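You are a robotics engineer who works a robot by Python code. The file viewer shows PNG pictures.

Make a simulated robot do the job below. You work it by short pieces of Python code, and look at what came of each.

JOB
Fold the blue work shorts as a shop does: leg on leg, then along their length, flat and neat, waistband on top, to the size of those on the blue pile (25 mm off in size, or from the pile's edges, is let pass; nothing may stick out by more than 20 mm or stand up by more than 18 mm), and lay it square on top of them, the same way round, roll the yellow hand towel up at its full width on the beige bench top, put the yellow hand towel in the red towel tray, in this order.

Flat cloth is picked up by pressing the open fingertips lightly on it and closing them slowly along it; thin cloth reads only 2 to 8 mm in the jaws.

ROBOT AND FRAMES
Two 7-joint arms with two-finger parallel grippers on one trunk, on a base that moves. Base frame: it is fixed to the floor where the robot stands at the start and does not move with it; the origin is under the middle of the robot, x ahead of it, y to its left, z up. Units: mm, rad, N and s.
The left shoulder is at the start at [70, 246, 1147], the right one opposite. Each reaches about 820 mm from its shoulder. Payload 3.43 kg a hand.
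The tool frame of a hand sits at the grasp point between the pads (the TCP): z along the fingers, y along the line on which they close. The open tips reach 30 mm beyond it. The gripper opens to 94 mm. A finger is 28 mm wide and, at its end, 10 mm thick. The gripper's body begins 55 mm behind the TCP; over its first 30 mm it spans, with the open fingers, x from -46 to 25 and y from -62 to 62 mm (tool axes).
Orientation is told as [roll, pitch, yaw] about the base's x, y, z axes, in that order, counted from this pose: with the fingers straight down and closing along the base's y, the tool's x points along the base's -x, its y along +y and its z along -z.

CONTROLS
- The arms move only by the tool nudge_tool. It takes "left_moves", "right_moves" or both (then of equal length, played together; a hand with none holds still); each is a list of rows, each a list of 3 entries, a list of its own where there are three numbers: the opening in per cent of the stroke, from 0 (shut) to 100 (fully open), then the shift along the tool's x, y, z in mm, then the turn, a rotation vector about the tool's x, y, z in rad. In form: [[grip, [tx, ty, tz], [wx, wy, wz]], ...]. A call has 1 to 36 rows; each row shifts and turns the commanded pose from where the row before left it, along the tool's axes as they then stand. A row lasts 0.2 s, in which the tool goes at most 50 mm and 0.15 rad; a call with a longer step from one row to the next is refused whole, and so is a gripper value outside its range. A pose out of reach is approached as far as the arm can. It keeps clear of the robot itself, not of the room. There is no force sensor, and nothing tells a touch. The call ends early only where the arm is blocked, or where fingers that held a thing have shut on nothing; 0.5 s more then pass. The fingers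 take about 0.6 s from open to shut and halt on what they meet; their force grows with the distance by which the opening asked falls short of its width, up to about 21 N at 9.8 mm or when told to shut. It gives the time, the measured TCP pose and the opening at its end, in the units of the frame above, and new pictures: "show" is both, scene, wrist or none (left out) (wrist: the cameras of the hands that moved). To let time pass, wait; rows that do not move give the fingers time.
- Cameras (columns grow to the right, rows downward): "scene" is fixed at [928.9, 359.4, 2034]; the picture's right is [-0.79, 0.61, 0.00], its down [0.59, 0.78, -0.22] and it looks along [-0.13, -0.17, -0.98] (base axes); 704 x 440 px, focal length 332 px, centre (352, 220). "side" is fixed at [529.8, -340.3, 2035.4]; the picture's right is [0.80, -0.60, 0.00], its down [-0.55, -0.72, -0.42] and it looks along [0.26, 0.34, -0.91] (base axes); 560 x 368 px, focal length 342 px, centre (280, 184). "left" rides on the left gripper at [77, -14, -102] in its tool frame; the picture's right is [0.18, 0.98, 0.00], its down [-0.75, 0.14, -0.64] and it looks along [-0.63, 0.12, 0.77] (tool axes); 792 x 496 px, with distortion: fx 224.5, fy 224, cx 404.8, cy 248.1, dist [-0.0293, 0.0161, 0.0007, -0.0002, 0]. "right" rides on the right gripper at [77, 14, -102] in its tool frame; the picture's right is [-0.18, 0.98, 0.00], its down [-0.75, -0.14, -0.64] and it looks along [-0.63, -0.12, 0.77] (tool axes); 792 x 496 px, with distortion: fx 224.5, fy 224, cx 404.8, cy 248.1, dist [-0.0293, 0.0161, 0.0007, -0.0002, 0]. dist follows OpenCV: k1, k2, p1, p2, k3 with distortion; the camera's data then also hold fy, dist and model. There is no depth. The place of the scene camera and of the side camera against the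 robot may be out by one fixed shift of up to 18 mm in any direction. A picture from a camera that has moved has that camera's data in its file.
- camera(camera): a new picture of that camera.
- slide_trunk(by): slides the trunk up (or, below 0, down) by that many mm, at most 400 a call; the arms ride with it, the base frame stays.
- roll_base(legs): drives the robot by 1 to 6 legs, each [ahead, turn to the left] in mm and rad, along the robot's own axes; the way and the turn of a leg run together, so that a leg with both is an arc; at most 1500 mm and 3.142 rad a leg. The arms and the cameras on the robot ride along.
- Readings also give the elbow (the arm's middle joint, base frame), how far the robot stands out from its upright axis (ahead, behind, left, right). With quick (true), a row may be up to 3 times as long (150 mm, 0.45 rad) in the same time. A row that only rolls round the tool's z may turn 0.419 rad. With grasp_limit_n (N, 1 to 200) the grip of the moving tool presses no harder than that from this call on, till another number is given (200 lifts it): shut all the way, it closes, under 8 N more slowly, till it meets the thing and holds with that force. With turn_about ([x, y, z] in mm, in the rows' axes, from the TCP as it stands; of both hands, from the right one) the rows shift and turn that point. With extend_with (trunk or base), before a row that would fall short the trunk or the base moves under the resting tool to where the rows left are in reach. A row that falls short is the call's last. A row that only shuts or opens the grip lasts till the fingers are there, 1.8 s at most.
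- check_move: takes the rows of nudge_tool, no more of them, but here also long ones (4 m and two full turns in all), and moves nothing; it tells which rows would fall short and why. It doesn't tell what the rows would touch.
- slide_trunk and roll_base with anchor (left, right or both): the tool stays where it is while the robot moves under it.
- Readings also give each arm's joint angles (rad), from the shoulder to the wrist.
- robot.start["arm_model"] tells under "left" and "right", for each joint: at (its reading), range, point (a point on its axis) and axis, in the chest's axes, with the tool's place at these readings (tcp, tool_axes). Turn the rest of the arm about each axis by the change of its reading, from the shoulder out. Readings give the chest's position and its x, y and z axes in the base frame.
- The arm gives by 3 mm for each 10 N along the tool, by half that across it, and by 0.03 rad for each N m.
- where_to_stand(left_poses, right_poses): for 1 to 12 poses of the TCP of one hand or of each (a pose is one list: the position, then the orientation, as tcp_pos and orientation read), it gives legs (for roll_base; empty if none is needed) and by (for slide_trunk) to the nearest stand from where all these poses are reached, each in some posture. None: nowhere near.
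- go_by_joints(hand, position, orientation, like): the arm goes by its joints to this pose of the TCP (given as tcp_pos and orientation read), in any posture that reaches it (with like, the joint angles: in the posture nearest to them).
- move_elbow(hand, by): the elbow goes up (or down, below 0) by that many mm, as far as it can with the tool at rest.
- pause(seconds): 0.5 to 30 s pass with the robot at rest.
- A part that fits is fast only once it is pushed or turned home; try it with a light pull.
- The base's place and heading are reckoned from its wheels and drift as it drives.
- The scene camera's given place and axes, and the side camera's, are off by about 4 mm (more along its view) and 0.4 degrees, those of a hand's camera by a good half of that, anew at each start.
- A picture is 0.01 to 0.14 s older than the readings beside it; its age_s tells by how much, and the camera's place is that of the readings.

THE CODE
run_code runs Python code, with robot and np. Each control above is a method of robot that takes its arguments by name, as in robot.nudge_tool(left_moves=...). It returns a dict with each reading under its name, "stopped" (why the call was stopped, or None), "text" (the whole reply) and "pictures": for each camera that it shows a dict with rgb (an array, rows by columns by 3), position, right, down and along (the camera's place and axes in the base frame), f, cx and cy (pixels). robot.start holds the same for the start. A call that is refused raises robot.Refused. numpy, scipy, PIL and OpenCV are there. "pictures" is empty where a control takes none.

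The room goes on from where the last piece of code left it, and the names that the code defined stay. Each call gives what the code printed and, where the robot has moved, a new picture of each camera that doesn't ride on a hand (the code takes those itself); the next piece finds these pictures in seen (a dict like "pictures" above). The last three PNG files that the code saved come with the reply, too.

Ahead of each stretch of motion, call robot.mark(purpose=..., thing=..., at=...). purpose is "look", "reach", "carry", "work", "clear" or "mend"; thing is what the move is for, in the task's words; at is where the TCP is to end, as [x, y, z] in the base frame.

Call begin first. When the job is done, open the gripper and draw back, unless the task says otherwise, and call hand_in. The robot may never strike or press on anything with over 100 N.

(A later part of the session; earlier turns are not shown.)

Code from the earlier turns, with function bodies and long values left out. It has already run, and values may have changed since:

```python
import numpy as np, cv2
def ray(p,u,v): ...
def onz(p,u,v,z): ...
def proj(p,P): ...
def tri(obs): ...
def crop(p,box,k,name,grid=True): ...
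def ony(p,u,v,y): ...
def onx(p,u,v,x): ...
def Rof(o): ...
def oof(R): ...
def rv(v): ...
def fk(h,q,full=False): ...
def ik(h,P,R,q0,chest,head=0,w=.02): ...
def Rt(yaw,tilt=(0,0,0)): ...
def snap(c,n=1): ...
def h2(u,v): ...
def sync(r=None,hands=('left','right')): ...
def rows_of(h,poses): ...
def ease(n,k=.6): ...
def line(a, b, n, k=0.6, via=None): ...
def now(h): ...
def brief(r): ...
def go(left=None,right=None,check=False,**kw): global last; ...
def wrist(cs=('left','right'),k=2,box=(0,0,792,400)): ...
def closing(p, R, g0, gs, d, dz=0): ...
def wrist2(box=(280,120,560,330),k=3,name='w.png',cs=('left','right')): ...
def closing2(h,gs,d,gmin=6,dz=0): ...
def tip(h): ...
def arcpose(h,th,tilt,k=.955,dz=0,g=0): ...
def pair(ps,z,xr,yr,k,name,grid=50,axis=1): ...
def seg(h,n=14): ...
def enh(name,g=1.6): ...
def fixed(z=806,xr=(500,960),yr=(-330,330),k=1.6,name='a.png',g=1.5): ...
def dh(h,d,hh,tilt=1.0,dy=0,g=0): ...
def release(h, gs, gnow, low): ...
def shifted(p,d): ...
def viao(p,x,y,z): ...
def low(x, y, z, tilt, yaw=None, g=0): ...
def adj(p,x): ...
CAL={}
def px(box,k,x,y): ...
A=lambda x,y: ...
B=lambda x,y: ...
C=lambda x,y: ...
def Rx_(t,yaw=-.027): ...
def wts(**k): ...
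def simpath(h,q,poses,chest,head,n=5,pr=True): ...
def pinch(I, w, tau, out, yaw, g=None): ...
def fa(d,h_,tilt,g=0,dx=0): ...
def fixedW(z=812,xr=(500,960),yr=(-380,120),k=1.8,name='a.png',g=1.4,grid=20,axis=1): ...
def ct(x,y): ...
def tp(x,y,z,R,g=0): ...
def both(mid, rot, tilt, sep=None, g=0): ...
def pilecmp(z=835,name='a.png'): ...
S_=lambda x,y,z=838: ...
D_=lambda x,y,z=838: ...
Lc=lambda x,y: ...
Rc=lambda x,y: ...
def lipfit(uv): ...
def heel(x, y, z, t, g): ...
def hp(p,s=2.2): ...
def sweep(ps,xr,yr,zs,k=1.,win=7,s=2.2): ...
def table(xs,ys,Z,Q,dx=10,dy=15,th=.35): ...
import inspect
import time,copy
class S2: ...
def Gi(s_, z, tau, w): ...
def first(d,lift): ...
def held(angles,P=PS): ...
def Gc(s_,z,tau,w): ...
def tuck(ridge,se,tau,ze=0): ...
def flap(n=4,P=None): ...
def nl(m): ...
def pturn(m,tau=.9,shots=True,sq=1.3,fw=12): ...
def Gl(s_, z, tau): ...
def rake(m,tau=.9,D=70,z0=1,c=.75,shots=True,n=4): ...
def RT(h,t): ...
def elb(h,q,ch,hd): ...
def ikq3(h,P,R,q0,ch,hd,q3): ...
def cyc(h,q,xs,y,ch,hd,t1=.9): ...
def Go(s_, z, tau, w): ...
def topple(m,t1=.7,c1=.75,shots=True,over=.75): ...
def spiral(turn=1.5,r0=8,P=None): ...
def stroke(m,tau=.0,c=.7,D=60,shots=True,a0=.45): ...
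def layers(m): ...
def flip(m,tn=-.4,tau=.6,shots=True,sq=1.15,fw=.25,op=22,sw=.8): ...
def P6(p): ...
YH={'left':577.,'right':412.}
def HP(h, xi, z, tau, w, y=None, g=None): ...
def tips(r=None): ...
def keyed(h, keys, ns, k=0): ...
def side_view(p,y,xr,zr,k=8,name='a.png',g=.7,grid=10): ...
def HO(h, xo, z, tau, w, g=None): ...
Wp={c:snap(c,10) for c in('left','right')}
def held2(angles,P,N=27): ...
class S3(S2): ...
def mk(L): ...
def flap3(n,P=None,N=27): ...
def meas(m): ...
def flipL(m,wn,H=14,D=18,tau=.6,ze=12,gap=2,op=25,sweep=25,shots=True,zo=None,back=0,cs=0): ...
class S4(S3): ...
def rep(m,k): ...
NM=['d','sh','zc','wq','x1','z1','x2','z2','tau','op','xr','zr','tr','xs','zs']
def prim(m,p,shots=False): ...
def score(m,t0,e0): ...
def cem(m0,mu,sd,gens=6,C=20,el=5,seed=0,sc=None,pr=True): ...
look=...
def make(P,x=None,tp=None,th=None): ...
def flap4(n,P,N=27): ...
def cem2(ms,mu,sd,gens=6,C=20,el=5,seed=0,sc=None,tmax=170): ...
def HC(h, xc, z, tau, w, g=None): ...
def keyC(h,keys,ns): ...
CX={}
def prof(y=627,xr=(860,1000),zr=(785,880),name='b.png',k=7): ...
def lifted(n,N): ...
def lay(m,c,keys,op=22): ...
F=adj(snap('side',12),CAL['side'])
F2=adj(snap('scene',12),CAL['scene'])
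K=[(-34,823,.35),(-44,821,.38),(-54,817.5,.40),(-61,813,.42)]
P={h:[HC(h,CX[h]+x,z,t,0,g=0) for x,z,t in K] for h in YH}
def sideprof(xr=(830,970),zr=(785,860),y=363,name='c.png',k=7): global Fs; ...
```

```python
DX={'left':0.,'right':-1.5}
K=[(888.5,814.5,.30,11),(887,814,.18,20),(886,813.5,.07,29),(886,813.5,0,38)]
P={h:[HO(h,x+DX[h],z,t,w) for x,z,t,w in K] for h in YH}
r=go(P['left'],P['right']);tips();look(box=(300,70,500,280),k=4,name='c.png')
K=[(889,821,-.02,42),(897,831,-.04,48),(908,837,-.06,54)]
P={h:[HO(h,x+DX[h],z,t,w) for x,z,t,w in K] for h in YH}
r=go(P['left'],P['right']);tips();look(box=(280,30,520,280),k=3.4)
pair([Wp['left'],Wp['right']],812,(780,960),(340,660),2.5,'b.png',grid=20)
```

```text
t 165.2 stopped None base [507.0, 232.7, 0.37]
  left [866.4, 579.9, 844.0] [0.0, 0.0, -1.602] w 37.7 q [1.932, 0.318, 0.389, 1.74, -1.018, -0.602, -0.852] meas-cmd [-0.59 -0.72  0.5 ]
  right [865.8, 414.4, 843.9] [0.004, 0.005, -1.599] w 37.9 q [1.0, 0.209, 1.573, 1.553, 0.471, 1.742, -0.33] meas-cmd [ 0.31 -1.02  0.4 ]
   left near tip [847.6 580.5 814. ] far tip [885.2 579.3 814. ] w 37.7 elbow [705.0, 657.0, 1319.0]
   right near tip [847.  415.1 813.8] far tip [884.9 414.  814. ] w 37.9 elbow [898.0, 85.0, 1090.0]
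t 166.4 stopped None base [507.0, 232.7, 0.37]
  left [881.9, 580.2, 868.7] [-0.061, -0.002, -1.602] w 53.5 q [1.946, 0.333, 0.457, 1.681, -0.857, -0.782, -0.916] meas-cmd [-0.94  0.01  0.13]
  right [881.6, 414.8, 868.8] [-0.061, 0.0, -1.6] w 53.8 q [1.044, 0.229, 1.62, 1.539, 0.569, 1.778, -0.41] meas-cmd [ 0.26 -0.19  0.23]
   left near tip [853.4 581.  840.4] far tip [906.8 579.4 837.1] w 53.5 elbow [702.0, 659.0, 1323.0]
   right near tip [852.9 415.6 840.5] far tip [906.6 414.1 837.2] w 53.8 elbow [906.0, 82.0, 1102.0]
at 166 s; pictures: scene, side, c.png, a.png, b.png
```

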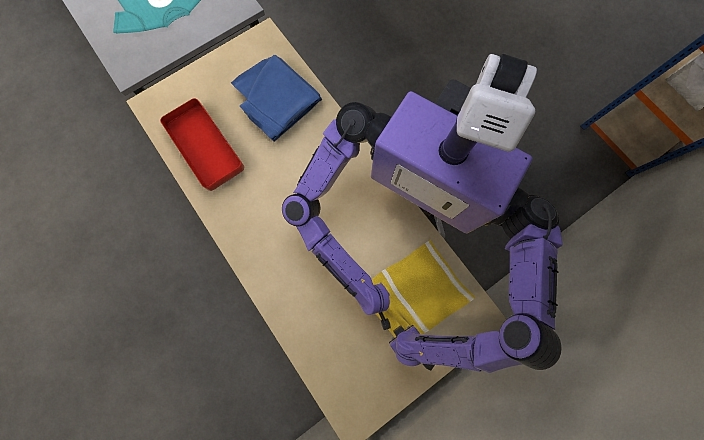

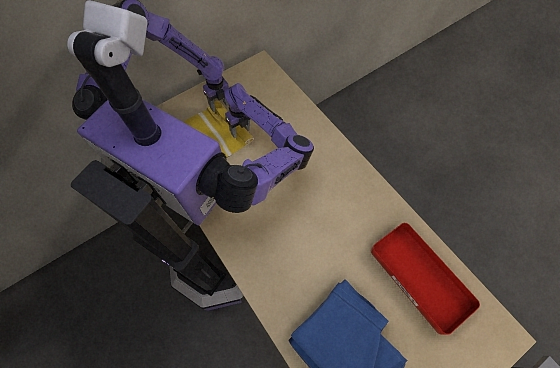

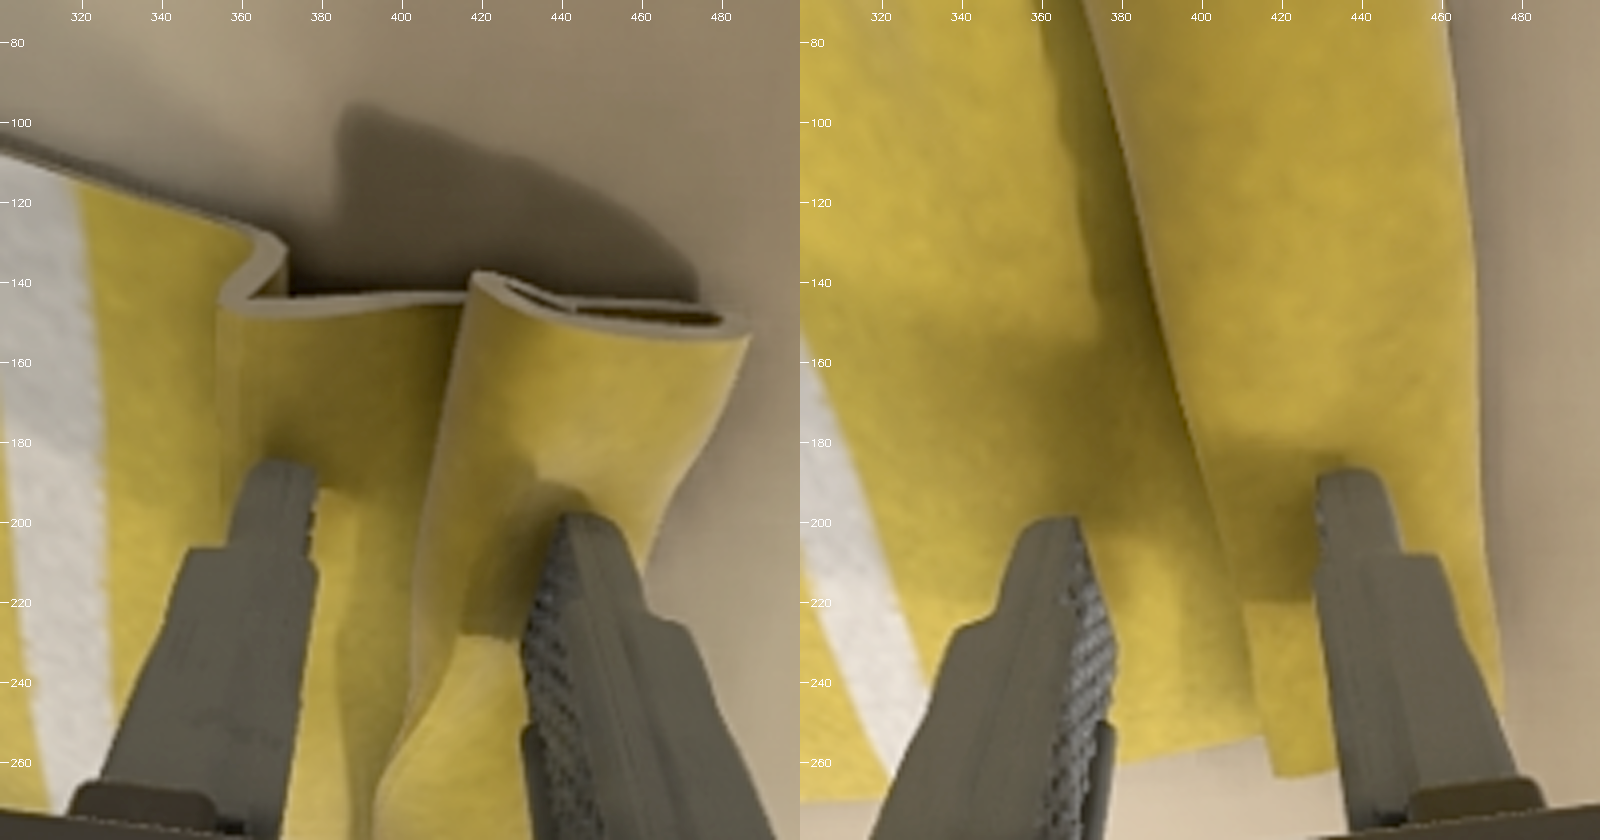

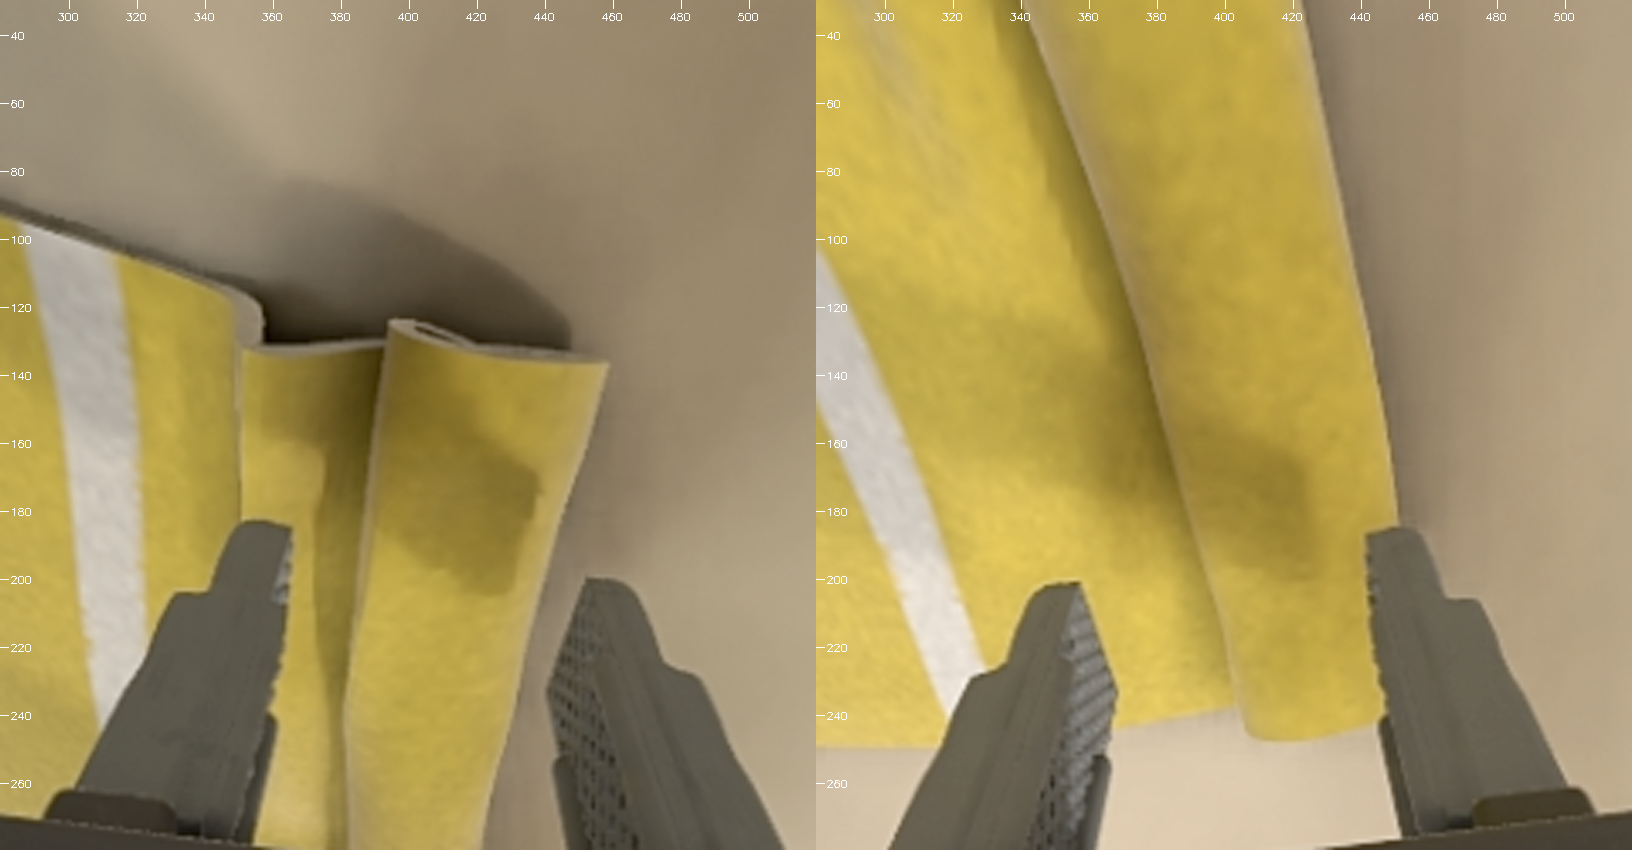

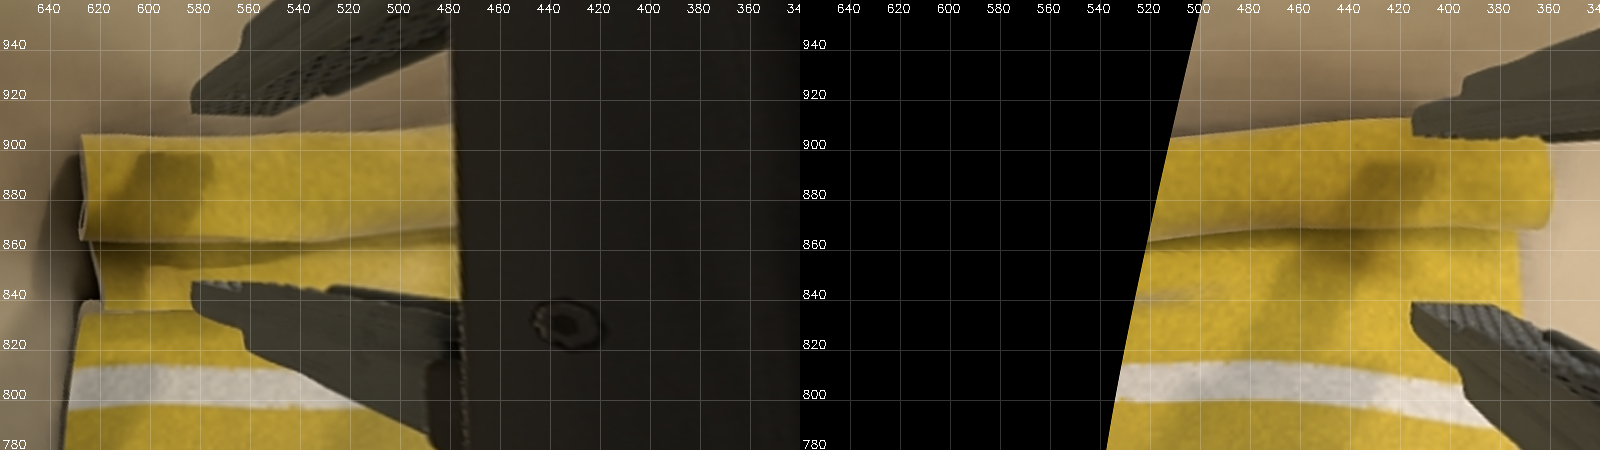

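```python
sideprof(xr=(800,940),name='b.png')
PP=mk([(3.5,13,.4,.5,0,.5,.6,1.2),(3.5,16,.6,.3,0,.5,.8,1.2),(3.5,18,.7,.2,0,.4,.7,1.0),(3.5,15,.6,.7,0,.6,.6,1.0),(3.5,14,0,1,0,.5,.7,1.0),(3.5,16,.3,.4,0,.6,.5,.9),(3.5,20,.75,.3,0,.5,.9,1.0),(3.5,16,.3,.4,.5,.5,.7,1.2)])
def tube(N,P):
    # one flat turn: 36 mm of flap under a 40 mm top
    m=S4(P,N=N);ds=m.ds;S=(np.arange(N-1)+.5)*ds
    a=np.interp(S,[0,28,42,70,88,96],[-6.28,-6.28,-3.4,-3.1,-.6,0]);x=np.r_[0,np.cumsum(np.exp(1j*a))*ds];x=x-x[-1]+425
    x=x.real+1j*np.where(np.arange(N)*ds<60,np.maximum(x.imag,4.5),np.maximum(x.imag,0))
    m.x=x[None]+1j*m.h[:,None]/2;m.move(m.g,.8);m.shot();return m
T27,T32,T40=tube(27,PP),tube(32,PP),tube(40,PP)
for m in(T27,T32,T40):print(m.turns(),(meas(m)[1]-meas(m)[0]).round(),meas(m)[2].round())
m.draw('a.png',fr=T27.frames+T32.frames+T40.frames,follow=True)
```

```text
[0.99 0.99 0.99 0.99 1.   1.   1.   0.99] [49. 49. 49. 50. 48. 48. 49. 50.] [13. 13. 13. 13. 14. 14. 13. 12.]
[1. 1. 1. 1. 1. 1. 1. 1.] [55. 45. 46. 50. 51. 50. 47. 57.] [17. 22. 22. 23. 21. 22. 26. 14.]
[1.   1.01 1.01 1.01 1.01 1.01 1.01 1.01] [42. 42. 42. 42. 40. 41. 42. 42.] [18. 18. 18. 19. 23. 23. 19. 20.]
at 166 s; pictures: b.png, a.png
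```

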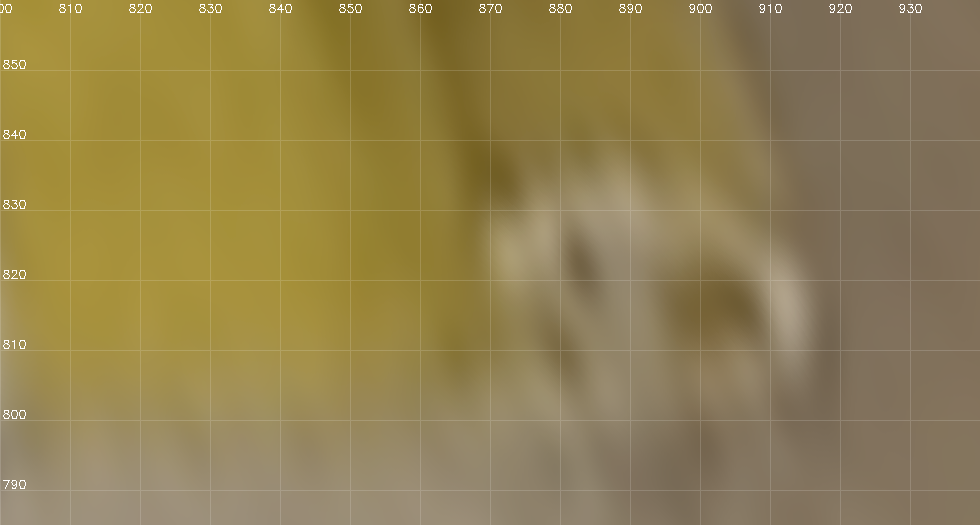

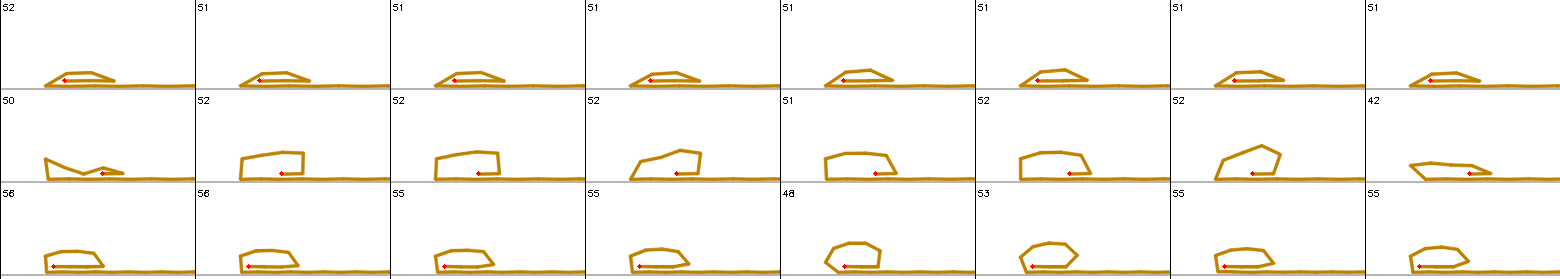

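```python
def sub(m,ix):
    ix=list(ix);return make([m.P[i] for i in ix],m.x[ix],m.tp[ix],m.th[ix])
def prim(m,p,shots=False):
    p={k:v for k,v in zip(NM,np.broadcast_to(p,(m.B,len(NM))).T)};r,f,top,k=meas(m);W=f-r;h=m.h;e=lambda:m.x[:,-1].real.copy();e0=e()
    n=np.ceil(m.turns()*2-.3)+1
    s=r+np.minimum(p['d'],W+3);w0=s-r+6;ontop=s<f-3;zi=np.where(ontop,n*h,h)-1.5+np.maximum(p['zc'],0)
    tf=lambda w:-np.arcsin(np.minimum((zi+.5)/w,.2))
    m.put(Gi(s,top+4,tf(w0),w0));m.move(Gi(s,zi,tf(w0),w0),.15)
    wq=np.maximum(p['wq'],0);wn=np.maximum(wq,n*h+2);s=s-p['sh']*(w0-wn);G=Gi(s,zi,tf(wn),wn);G[:,3]=wq;m.move(G,.65)
    m.push=np.maximum(e()-e0,0)
    if shots:m.shot()
    wn=m.g[:,3].copy();c=m.c[:,0].copy();tau=p['tau'];zmin=h+(wn/2+10)*np.sin(tau)
    m.move(Gc(c+p['x1'],h+p['z1'],tau*.45,wq),.3);e1=e()
    if shots:m.shot()
    z2=zmin+p['z2'];m.move(Gc(c+p['x1']*.4+p['x2']*.6,(h+p['z1'])*.62+z2*.38,tau*.75,wq),.2);m.move(Gc(c+p['x2'],z2,tau,wq),.2)
    if shots:m.shot()
    wn=m.g[:,3].copy();m.c[:,3]=wn;o=c+p['x2']-wn/2*np.cos(tau);z=z2+wn/2*np.sin(tau);w=wn+p['op'];t=tau*p['tr']
    zlo=h+(w+10)*np.sin(t)+5;zr=np.maximum(z+p['zr'],zlo)
    m.move(Go(o+p['xr'],zr,t,w),.35)
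    m.move(Go(o+p['xr']+p['xs'],np.maximum(zr+p['zs'],10),0,w+12),.25)
    if shots:m.shot()
    m.move(Go(o+p['xr']+p['xs'],60,0,w+12),.15);m.move(m.c,.35);m.push+=np.maximum(e()-e1,0)
    if shots:m.shot()
def score(m,t0,e0):
    r,f,top,k=meas(m);W=f-r;g=np.minimum(m.turns()-t0,.55);neg=np.minimum(m.th,0).sum(1)
    return np.nan_to_num(g*2-.008*np.maximum(W-top,0)-.015*(W-40)+.08*neg-.012*m.push,nan=-3)
LO=np.array([22,0,0,0,-15,5,0,0,.2,8,-5,-8,0,0,-14.]);HI=np.array([70,1,10,30,25,70,75,25,.45,45,25,15,1,40,6.])
MS=[sub(T27,(0,1,4,6)),sub(T32,(1,2,5)),sub(T40,(0,2,3,4,7))]
mu3,sd3=cem2(MS,np.array([46,.4,0,4,6,26,32,5,.42,24,6,0,.3,8,-3.]),np.array([10,.35,2,6,7,12,12,5,.08,8,5,4,.3,8,4.]),gens=12,C=22,tmax=200)
```

```text
0 -0.53 [ 0.11 -0.25 -0.34 -0.36 -0.37]
1 -0.25 [ 0.17  0.06 -0.2  -0.21 -0.25]
2 0.23 [ 0.23  0.02 -0.07 -0.08 -0.15]
3 0.25 [ 0.25  0.19  0.04  0.   -0.16]
4 0.17 [ 0.2   0.17 -0.12 -0.13 -0.2 ]
5 0.19 [ 0.19 -0.07 -0.08 -0.14 -0.17]
6 0.07 [0.21 0.2  0.07 0.05 0.03]
7 0.32 [0.33 0.32 0.15 0.1  0.09]
8 0.03 [0.22 0.13 0.03 0.03 0.02]
9 0.23 [0.25 0.23 0.12 0.1  0.09]
10 0.14 [0.48 0.32 0.3  0.24 0.16]
{'d': 33.81, 'sh': 0.83, 'zc': 0.14, 'wq': 1.68, 'x1': 10.36, 'z1': 24.66, 'x2': 46.59, 'z2': 4.79, 'tau': 0.41, 'op': 27.13, 'xr': 3.36, 'zr': 1.8, 'tr': 0.04, 'xs': 16.91, 'zs': 2.88}
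at 166 s; pictures: none, as the robot has not moved
```

```python
mu3,sd3=cem2(MS,mu3,sd3*.8,gens=7,C=22,seed=5,tmax=150)
fr=[]
for T in(T27,T32,T40):
    m=copy.deepcopy(T);m.frames=[];prim(m,mu3,True);fr+=[m.frames[i] for i in(0,1,2,4)];print(m.turns(),(meas(m)[1]-meas(m)[0]).round(),m.push.round())
m.draw('a.png',fr=fr,follow=True)
```

```text
0 0.32 [0.37 0.32 0.22 0.21 0.19]
1 0.19 [0.29 0.29 0.29 0.27 0.27]
2 0.19 [0.48 0.44 0.42 0.41 0.4 ]
3 0.47 [0.49 0.48 0.47 0.47 0.42]
4 0.49 [0.49 0.41 0.38 0.38 0.34]
5 0.5 [0.55 0.51 0.5  0.5  0.47]
6 0.5 [0.5  0.47 0.46 0.44 0.42]
{'d': 32.44, 'sh': 0.88, 'zc': 0.22, 'wq': 0.3, 'x1': 7.0, 'z1': 26.46, 'x2': 55.81, 'z2': 3.7, 'tau': 0.41, 'op': 25.68, 'xr': 7.02, 'zr': 1.83, 'tr': 0.04, 'xs': 15.8, 'zs': 4.86}
[1.61 1.61 1.62 1.62 1.56 1.57 1.63 1.57] [44. 44. 45. 44. 41. 43. 43. 42.] [0. 0. 1. 0. 0. 0. 0. 0.]
[1.   1.32 1.34 1.   1.   1.01 1.3  1.  ] [45. 40. 40. 80. 83. 59. 41. 81.] [4. 0. 0. 0. 3. 0. 0. 0.]
[1.53 1.54 1.54 1.55 1.44 1.51 1.49 1.48] [47. 47. 47. 47. 38. 50. 45. 46.] [0. 0. 0. 0. 0. 0. 0. 0.]
at 166 s; pictures: a.png
```

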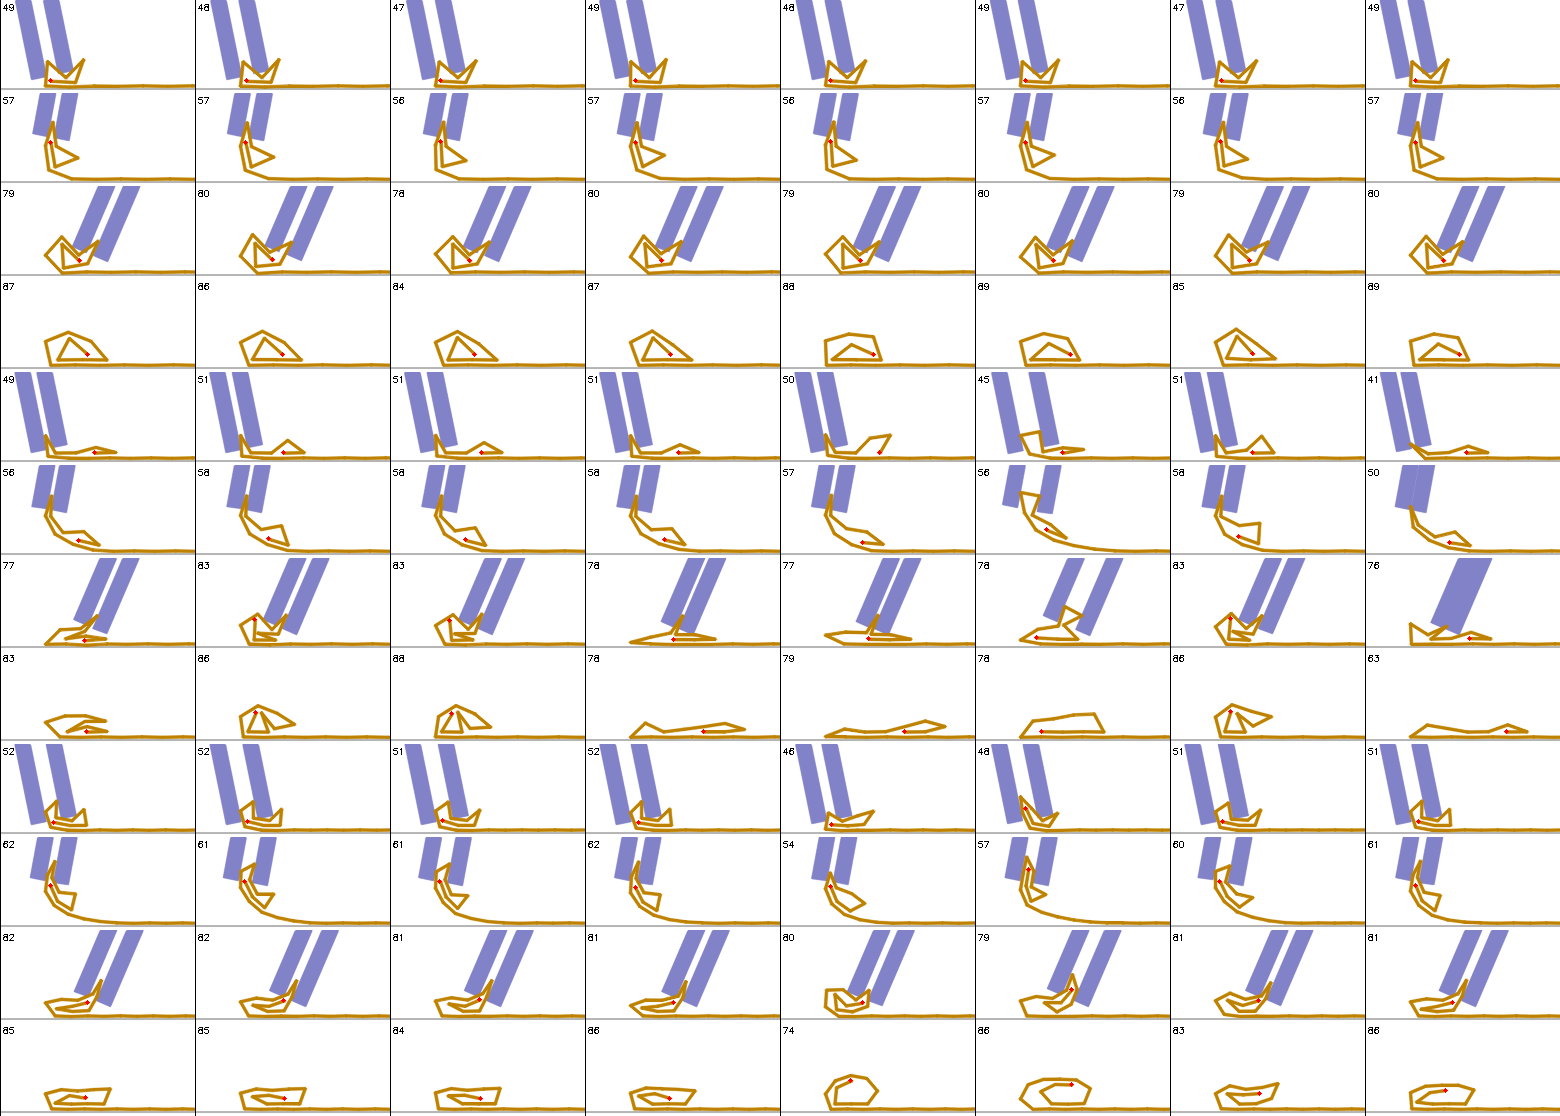

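```python
T33=tube(33,PP);T30=tube(30,PP);T36=tube(36,PP)
for m in(T30,T33,T36):print(m.turns(),(meas(m)[1]-meas(m)[0]).round(),meas(m)[2].round())
MS=[sub(T32,(1,2,4,5)),sub(T36,(0,3,6,7)),sub(T40,(0,2,4))]
LO[0]=60;HI[8]=.7
muW,sdW_=cem2(MS,np.array([65,.6,0,4,8,18,32,5,.55,24,6,0,.2,14,2.]),np.array([1,.35,2,6,6,8,12,5,.12,8,5,4,.2,8,4.]),gens=14,C=22,tmax=230)
fr=[]
for T in(T32,T36,T40):
    m=copy.deepcopy(T);m.frames=[];prim(m,muW,True);fr+=[m.frames[i] for i in(0,1,2,4)];print(m.turns(),(meas(m)[1]-meas(m)[0]).round(),m.push.round())
m.draw('a.png',fr=fr,follow=True)
```

```text
[0.5  0.5  0.5  0.5  0.5  0.51 0.51 0.5 ] [45. 46. 48. 46. 47. 54. 56. 49.] [18. 18. 18. 18. 18. 16. 15. 18.]
[1.   1.   1.   1.   1.   1.   0.99 1.  ] [56. 54. 53. 53. 50. 50. 49. 55.] [15. 16. 18. 16. 21. 21. 20. 17.]
[1. 1. 1. 1. 1. 1. 1. 1.] [45. 44. 44. 45. 38. 38. 43. 44.] [15. 17. 18. 16. 24. 23. 18. 17.]
0 -0.7 [-0.16 -0.39 -0.47 -0.54 -0.55]
1 -0.35 [-0.07 -0.14 -0.17 -0.2  -0.25]
2 -0.04 [-0.04 -0.06 -0.13 -0.14 -0.14]
3 -0.02 [ 0.04  0.04  0.02 -0.02 -0.02]
4 -0.01 [ 0.06  0.03 -0.01 -0.11 -0.13]
5 -0.19 [ 0.06 -0.03 -0.05 -0.07 -0.08]
6 -0.08 [ 0.12  0.03 -0.   -0.03 -0.05]
7 0.2 [ 0.2   0.07  0.03  0.03 -0.01]
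8 0.01 [ 0.03  0.03  0.01 -0.03 -0.03]
9 0.01 [0.18 0.18 0.09 0.06 0.03]
10 0.04 [ 0.14  0.05  0.04  0.04 -0.  ]
11 0.08 [0.23 0.12 0.12 0.08 0.06]
{'d': 63.31, 'sh': 0.83, 'zc': 4.41, 'wq': 7.7, 'x1': 6.5, 'z1': 23.35, 'x2': 2.48, 'z2': 0.18, 'tau': 0.5, 'op': 11.27, 'xr': 9.93, 'zr': 3.05, 'tr': 0.77, 'xs': 21.35, 'zs': -2.4}
[1.01 1.37 1.38 1.38 1.   1.   1.38 1.  ] [57. 37. 39. 41. 47. 48. 37. 48.] [0. 0. 1. 1. 0. 1. 0. 1.]
[1.   1.01 0.9  1.   1.01 1.02 1.54 1.51] [41. 37. 41. 37. 45. 49. 42. 37.] [0. 0. 0. 0. 0. 0. 0. 0.]
[1.1  1.01 1.51 1.02 1.01 1.01 0.98 1.01] [40. 33. 41. 33. 44. 51. 31. 53.] [0. 0. 0. 0. 0. 0. 0. 0.]
at 166 s; pictures: a.png
```

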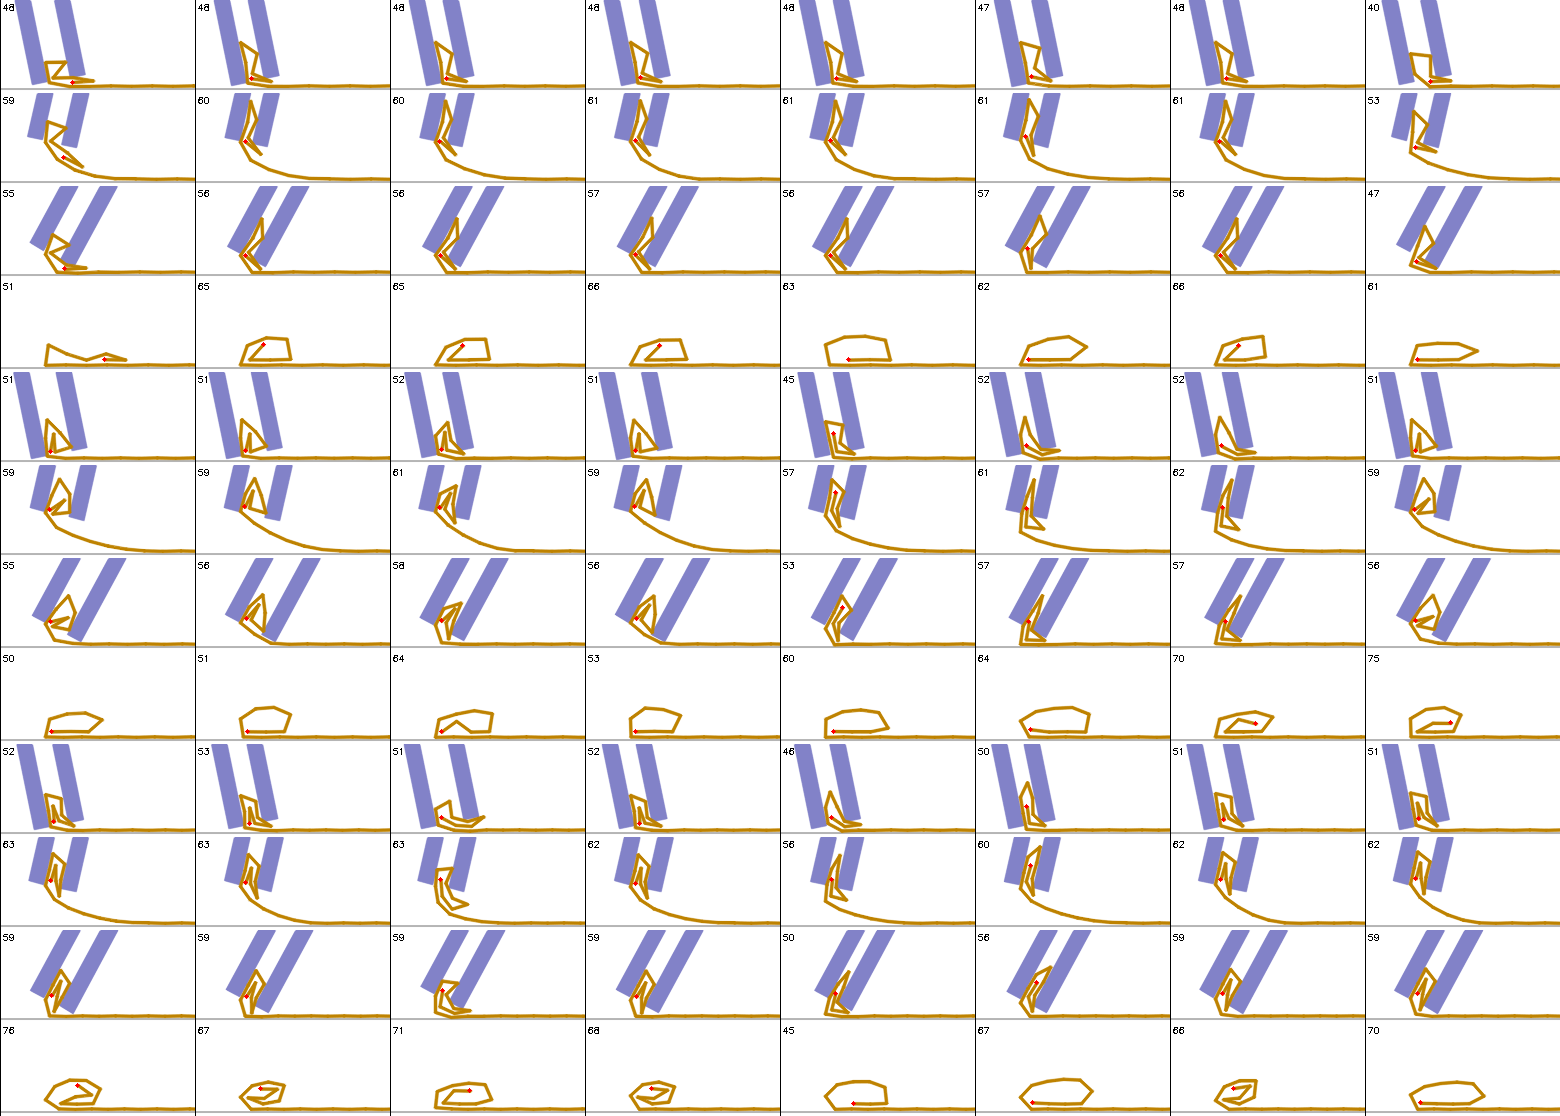

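```python
MS=[sub(T32,(0,1,3,4,5)),sub(T33,(1,2,5,7)),sub(T36,(0,3,6))]
LO[0]=22;HI[8]=.42;HI[6]=90
mu3b,sd3b=cem2(MS,np.array([35,.9,0,0,10,42,62,4,.4,25,6,2,.05,10,3.]),np.array([6,.15,1,1,7,8,10,3,.04,5,4,3,.1,7,3.]),gens=12,C=22,tmax=230)
fr=[]
for T in(T32,T33,T36):
    m=copy.deepcopy(T);m.frames=[];prim(m,mu3b,True);fr+=[m.frames[i] for i in(0,1,2,4)];print(m.turns(),(meas(m)[1]-meas(m)[0]).round(),m.push.round())
m.draw('a.png',fr=fr,follow=True)
```

```text
0 -0.48 [-0.14 -0.16 -0.21 -0.31 -0.31]
1 -0.3 [-0.09 -0.13 -0.21 -0.25 -0.26]
2 -0.02 [ 0.15 -0.   -0.01 -0.02 -0.26]
3 0.01 [ 0.01 -0.01 -0.02 -0.12 -0.16]
4 -0.01 [ 0.09 -0.01 -0.08 -0.14 -0.17]
5 -0.18 [-0.05 -0.18 -0.18 -0.18 -0.19]
6 -0.37 [ 0.08 -0.01 -0.07 -0.07 -0.18]
7 -0.12 [-0.01 -0.06 -0.12 -0.12 -0.16]
8 0.08 [ 0.16  0.1   0.08  0.04 -0.  ]
9 0.18 [0.18 0.17 0.1  0.09 0.07]
10 0.17 [0.17 0.16 0.14 0.08 0.08]
11 0.07 [0.23 0.22 0.17 0.14 0.1 ]
{'d': 36.81, 'sh': 0.91, 'zc': 0.86, 'wq': 0.73, 'x1': 15.98, 'z1': 28.66, 'x2': 57.89, 'z2': 5.54, 'tau': 0.4, 'op': 20.99, 'xr': 6.43, 'zr': 1.73, 'tr': 0.09, 'xs': 15.14, 'zs': 3.71}
[1.01 1.01 1.   1.34 1.   1.   1.27 1.01] [56. 56. 40. 41. 61. 49. 41. 61.] [0. 2. 6. 0. 0. 0. 0. 0.]
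[1.53 1.55 1.56 1.59 1.   1.   1.   1.53] [47. 47. 45. 50. 59. 50. 46. 46.] [0. 0. 0. 0. 0. 0. 0. 0.]
[1.55 1.54 1.56 1.5  1.   1.01 1.56 1.54] [47. 45. 44. 44. 71. 76. 38. 44.] [0. 0. 0. 0. 0. 0. 0. 0.]
at 166 s; pictures: a.png
```

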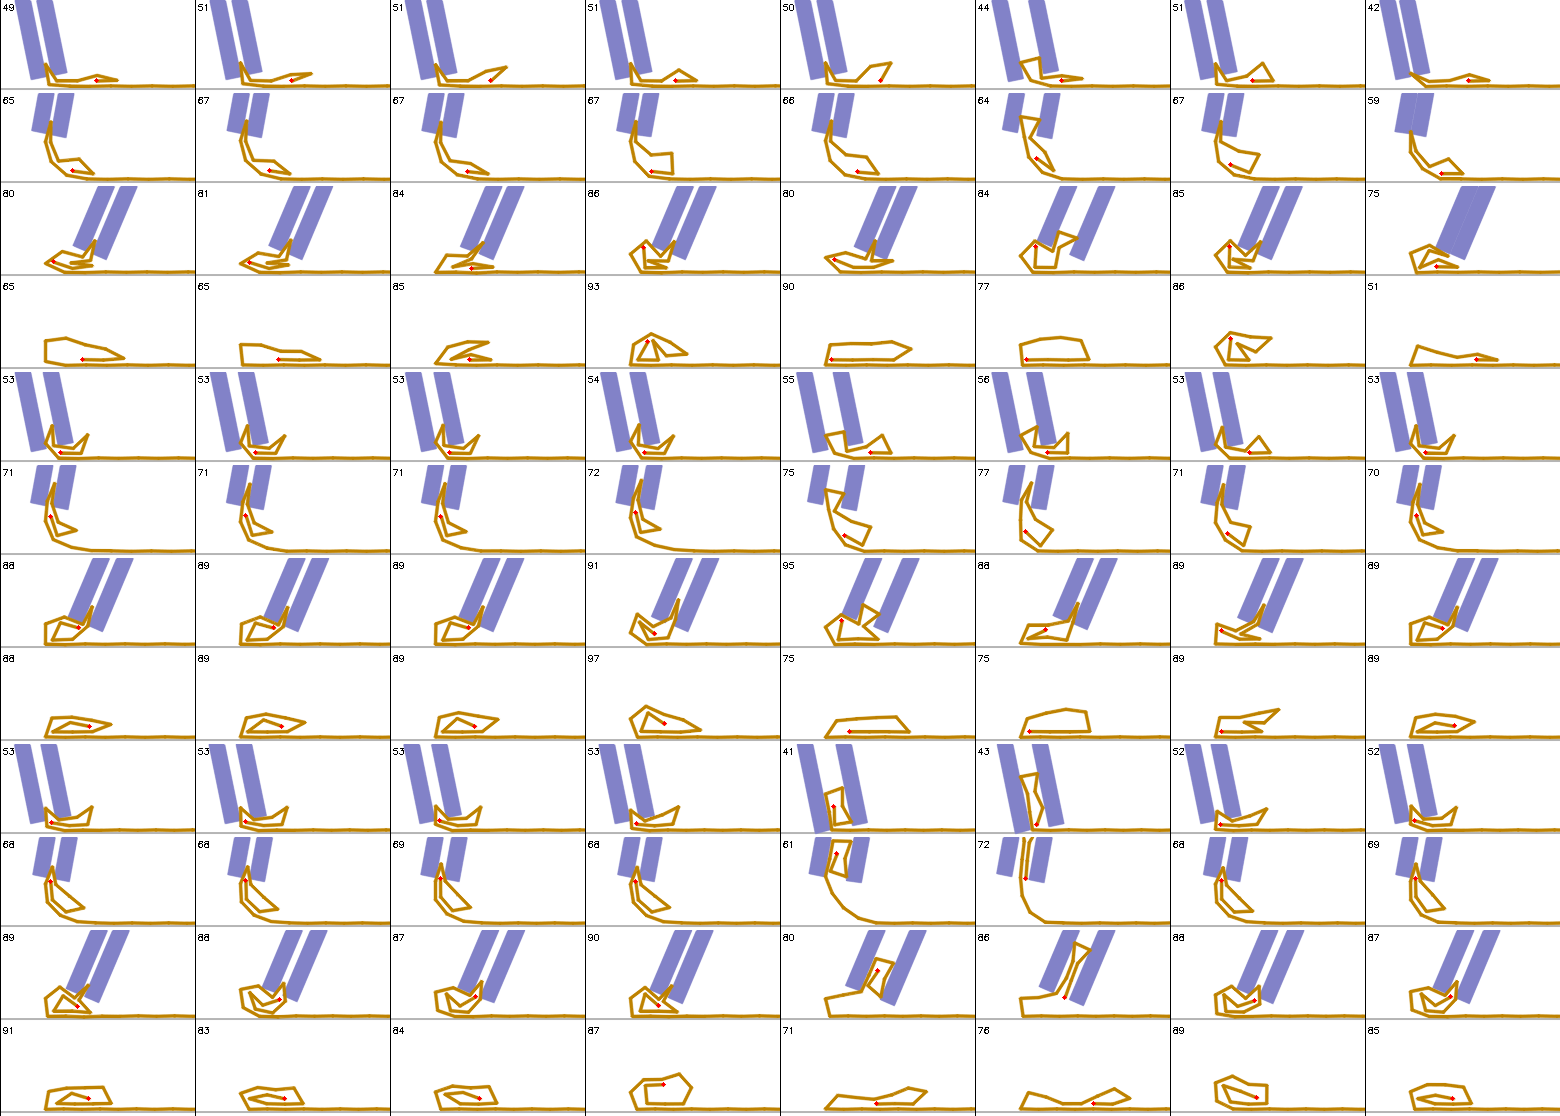

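```python
def grab(RX,DD,zi,wn=10,adv=4):
    P={};C={}
    for h in YH:
        xo=RX[h]+5;w0=DD[h]+5;tf=lambda w:-min(.19,(zi-801.3)/w)
        P[h]=[HP(h,xo-w0-3,zi+17,-.12,w0+9),HP(h,xo-w0,zi+7,tf(w0),w0),HP(h,xo-w0,zi,tf(w0),w0)]
        n=int(np.ceil((w0-wn)/7))
        for u in np.arange(1,n+1)/n:
            w=w0+(wn-w0)*u;P[h].append(HP(h,xo-adv*u-w,zi-u*1.5,tf(w),w))
        C[h]=xo-adv-wn/2
    n=max(len(P[h]) for h in P)
    for h in P:
        P[h]+=[P[h][-1]]*(n-len(P[h]))
        P[h]+=[HC(h,C[h],zi-2.5,-.17,0,g=0),HC(h,C[h],zi-2,-.14,0,g=0)]
    return P,C
P,CX=grab({'left':906,'right':912},{'left':31,'right':32},809.5)
r=go(P['left'],P['right'],check=True)
if 'every row' in r['text']:
    robot.mark(purpose="work",thing="yellow hand towel",at=[906,580,837])
    r=go(P['left'],P['right']);tips();look(box=(300,70,500,280),k=4);sideprof(xr=(820,960),name='b.png')
```

```text
left_moves 9 max step 21.3 0.07
right_moves 9 max step 26.7 0.07
every row is in reach
t 168.9 stopped None base [507.0, 232.7, 0.37]
  left [904.8, 578.7, 838.9] [-0.14, -0.004, -1.601] w 5.0 q [1.782, 0.267, 0.518, 1.436, -0.717, -0.925, -0.995] meas-cmd [-1.38 -0.86  1.69]
  right [910.7, 414.3, 839.9] [-0.145, 0.0, -1.595] w 10.1 q [0.997, 0.202, 1.669, 1.344, 0.648, 1.717, -0.569] meas-cmd [-1.48  0.14  2.69]
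   left near tip [898.1 578.8 809.5] far tip [903.1 578.6 808.8] w 5.0 elbow [723.0, 645.0, 1281.0]
   right near tip [901.4 414.5 810.9] far tip [911.4 414.3 809.5] w 10.1 elbow [898.0, 87.0, 1091.0]
at 169 s; pictures: scene, side, a.png, b.png
```

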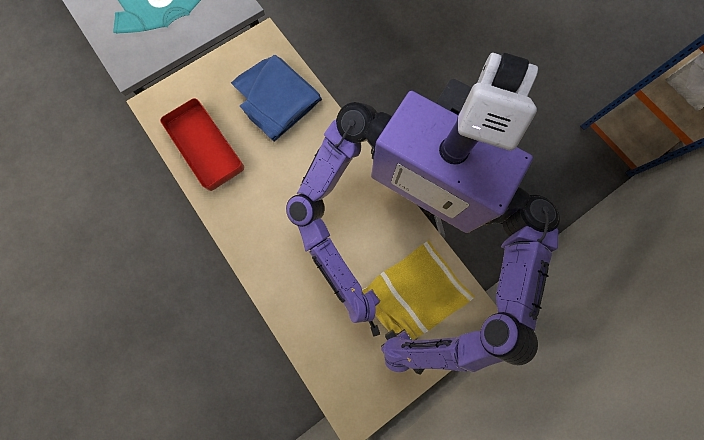

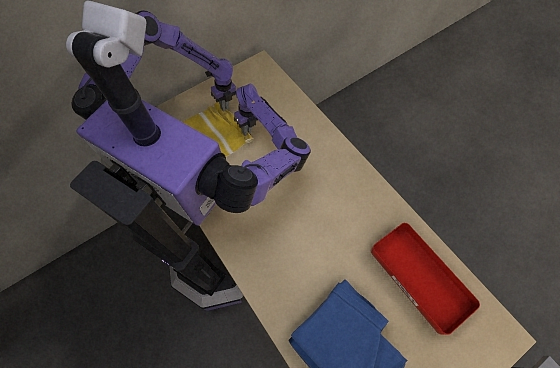

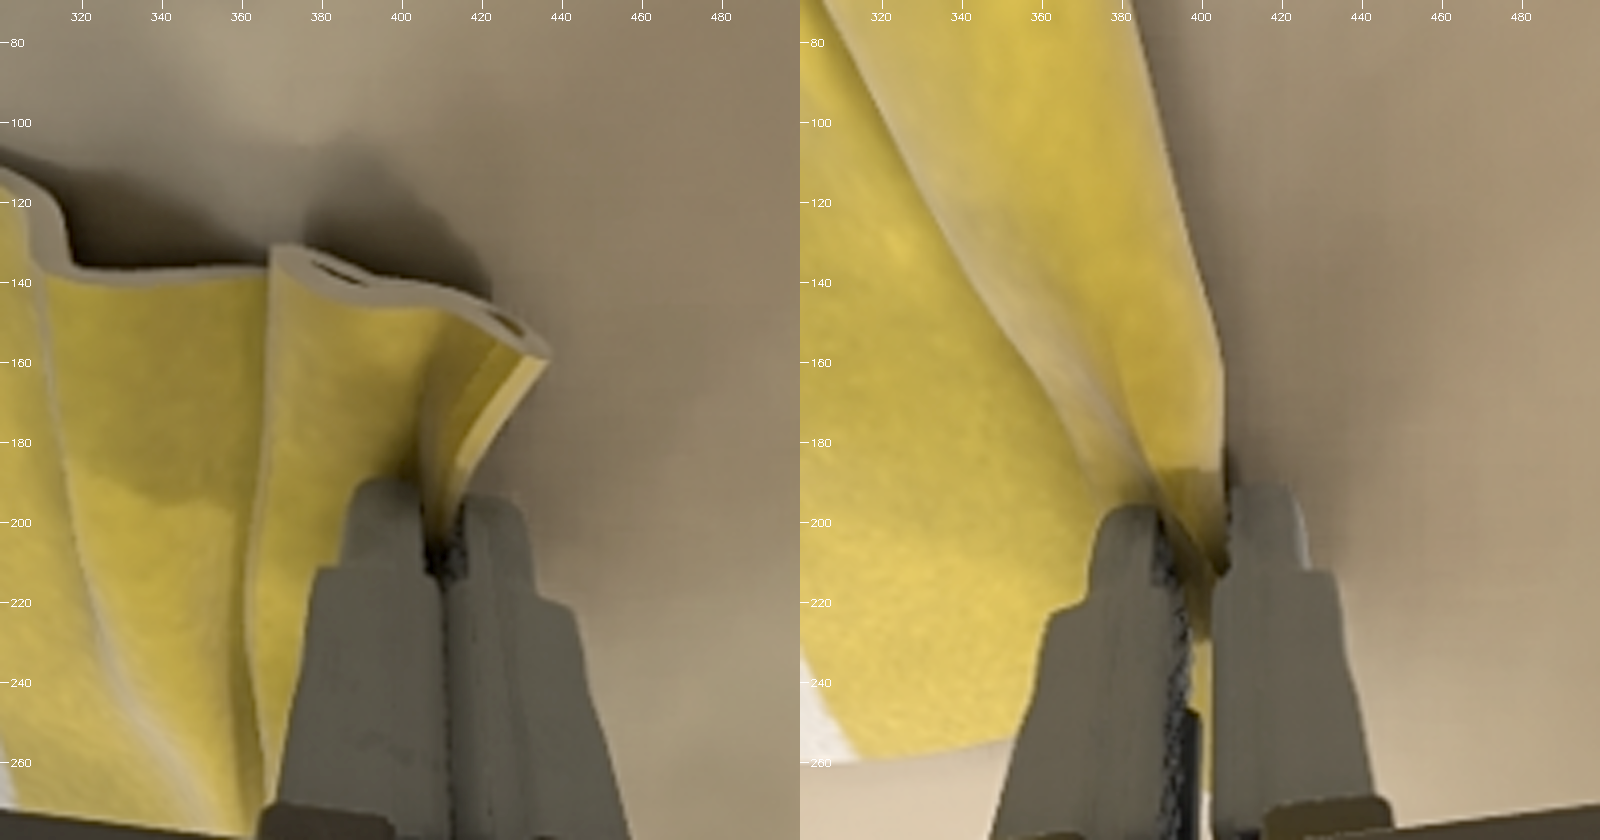

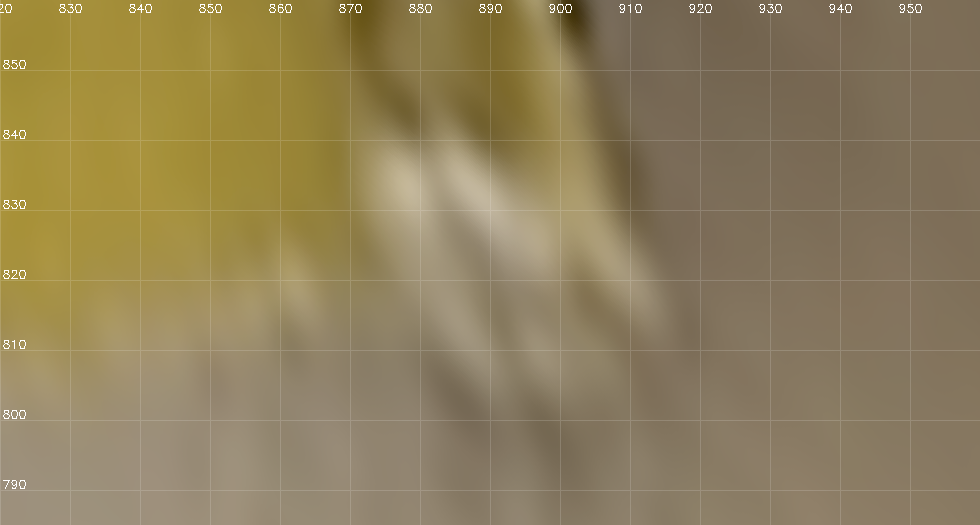

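```python
F=adj(snap('scene',10),CAL['scene'])
pair([Wp['left'],Wp['right'],F],803,(560,960),(330,670),1.7,'b.png',grid=20)
crop(Wp['right'],(240,0,480,300),4,'a.png');enh('a.png',1.2)
crop(Fs,(215,105,275,160),14,'c.png')
```

```text
at 169 s; pictures: b.png, a.png, c.png
```

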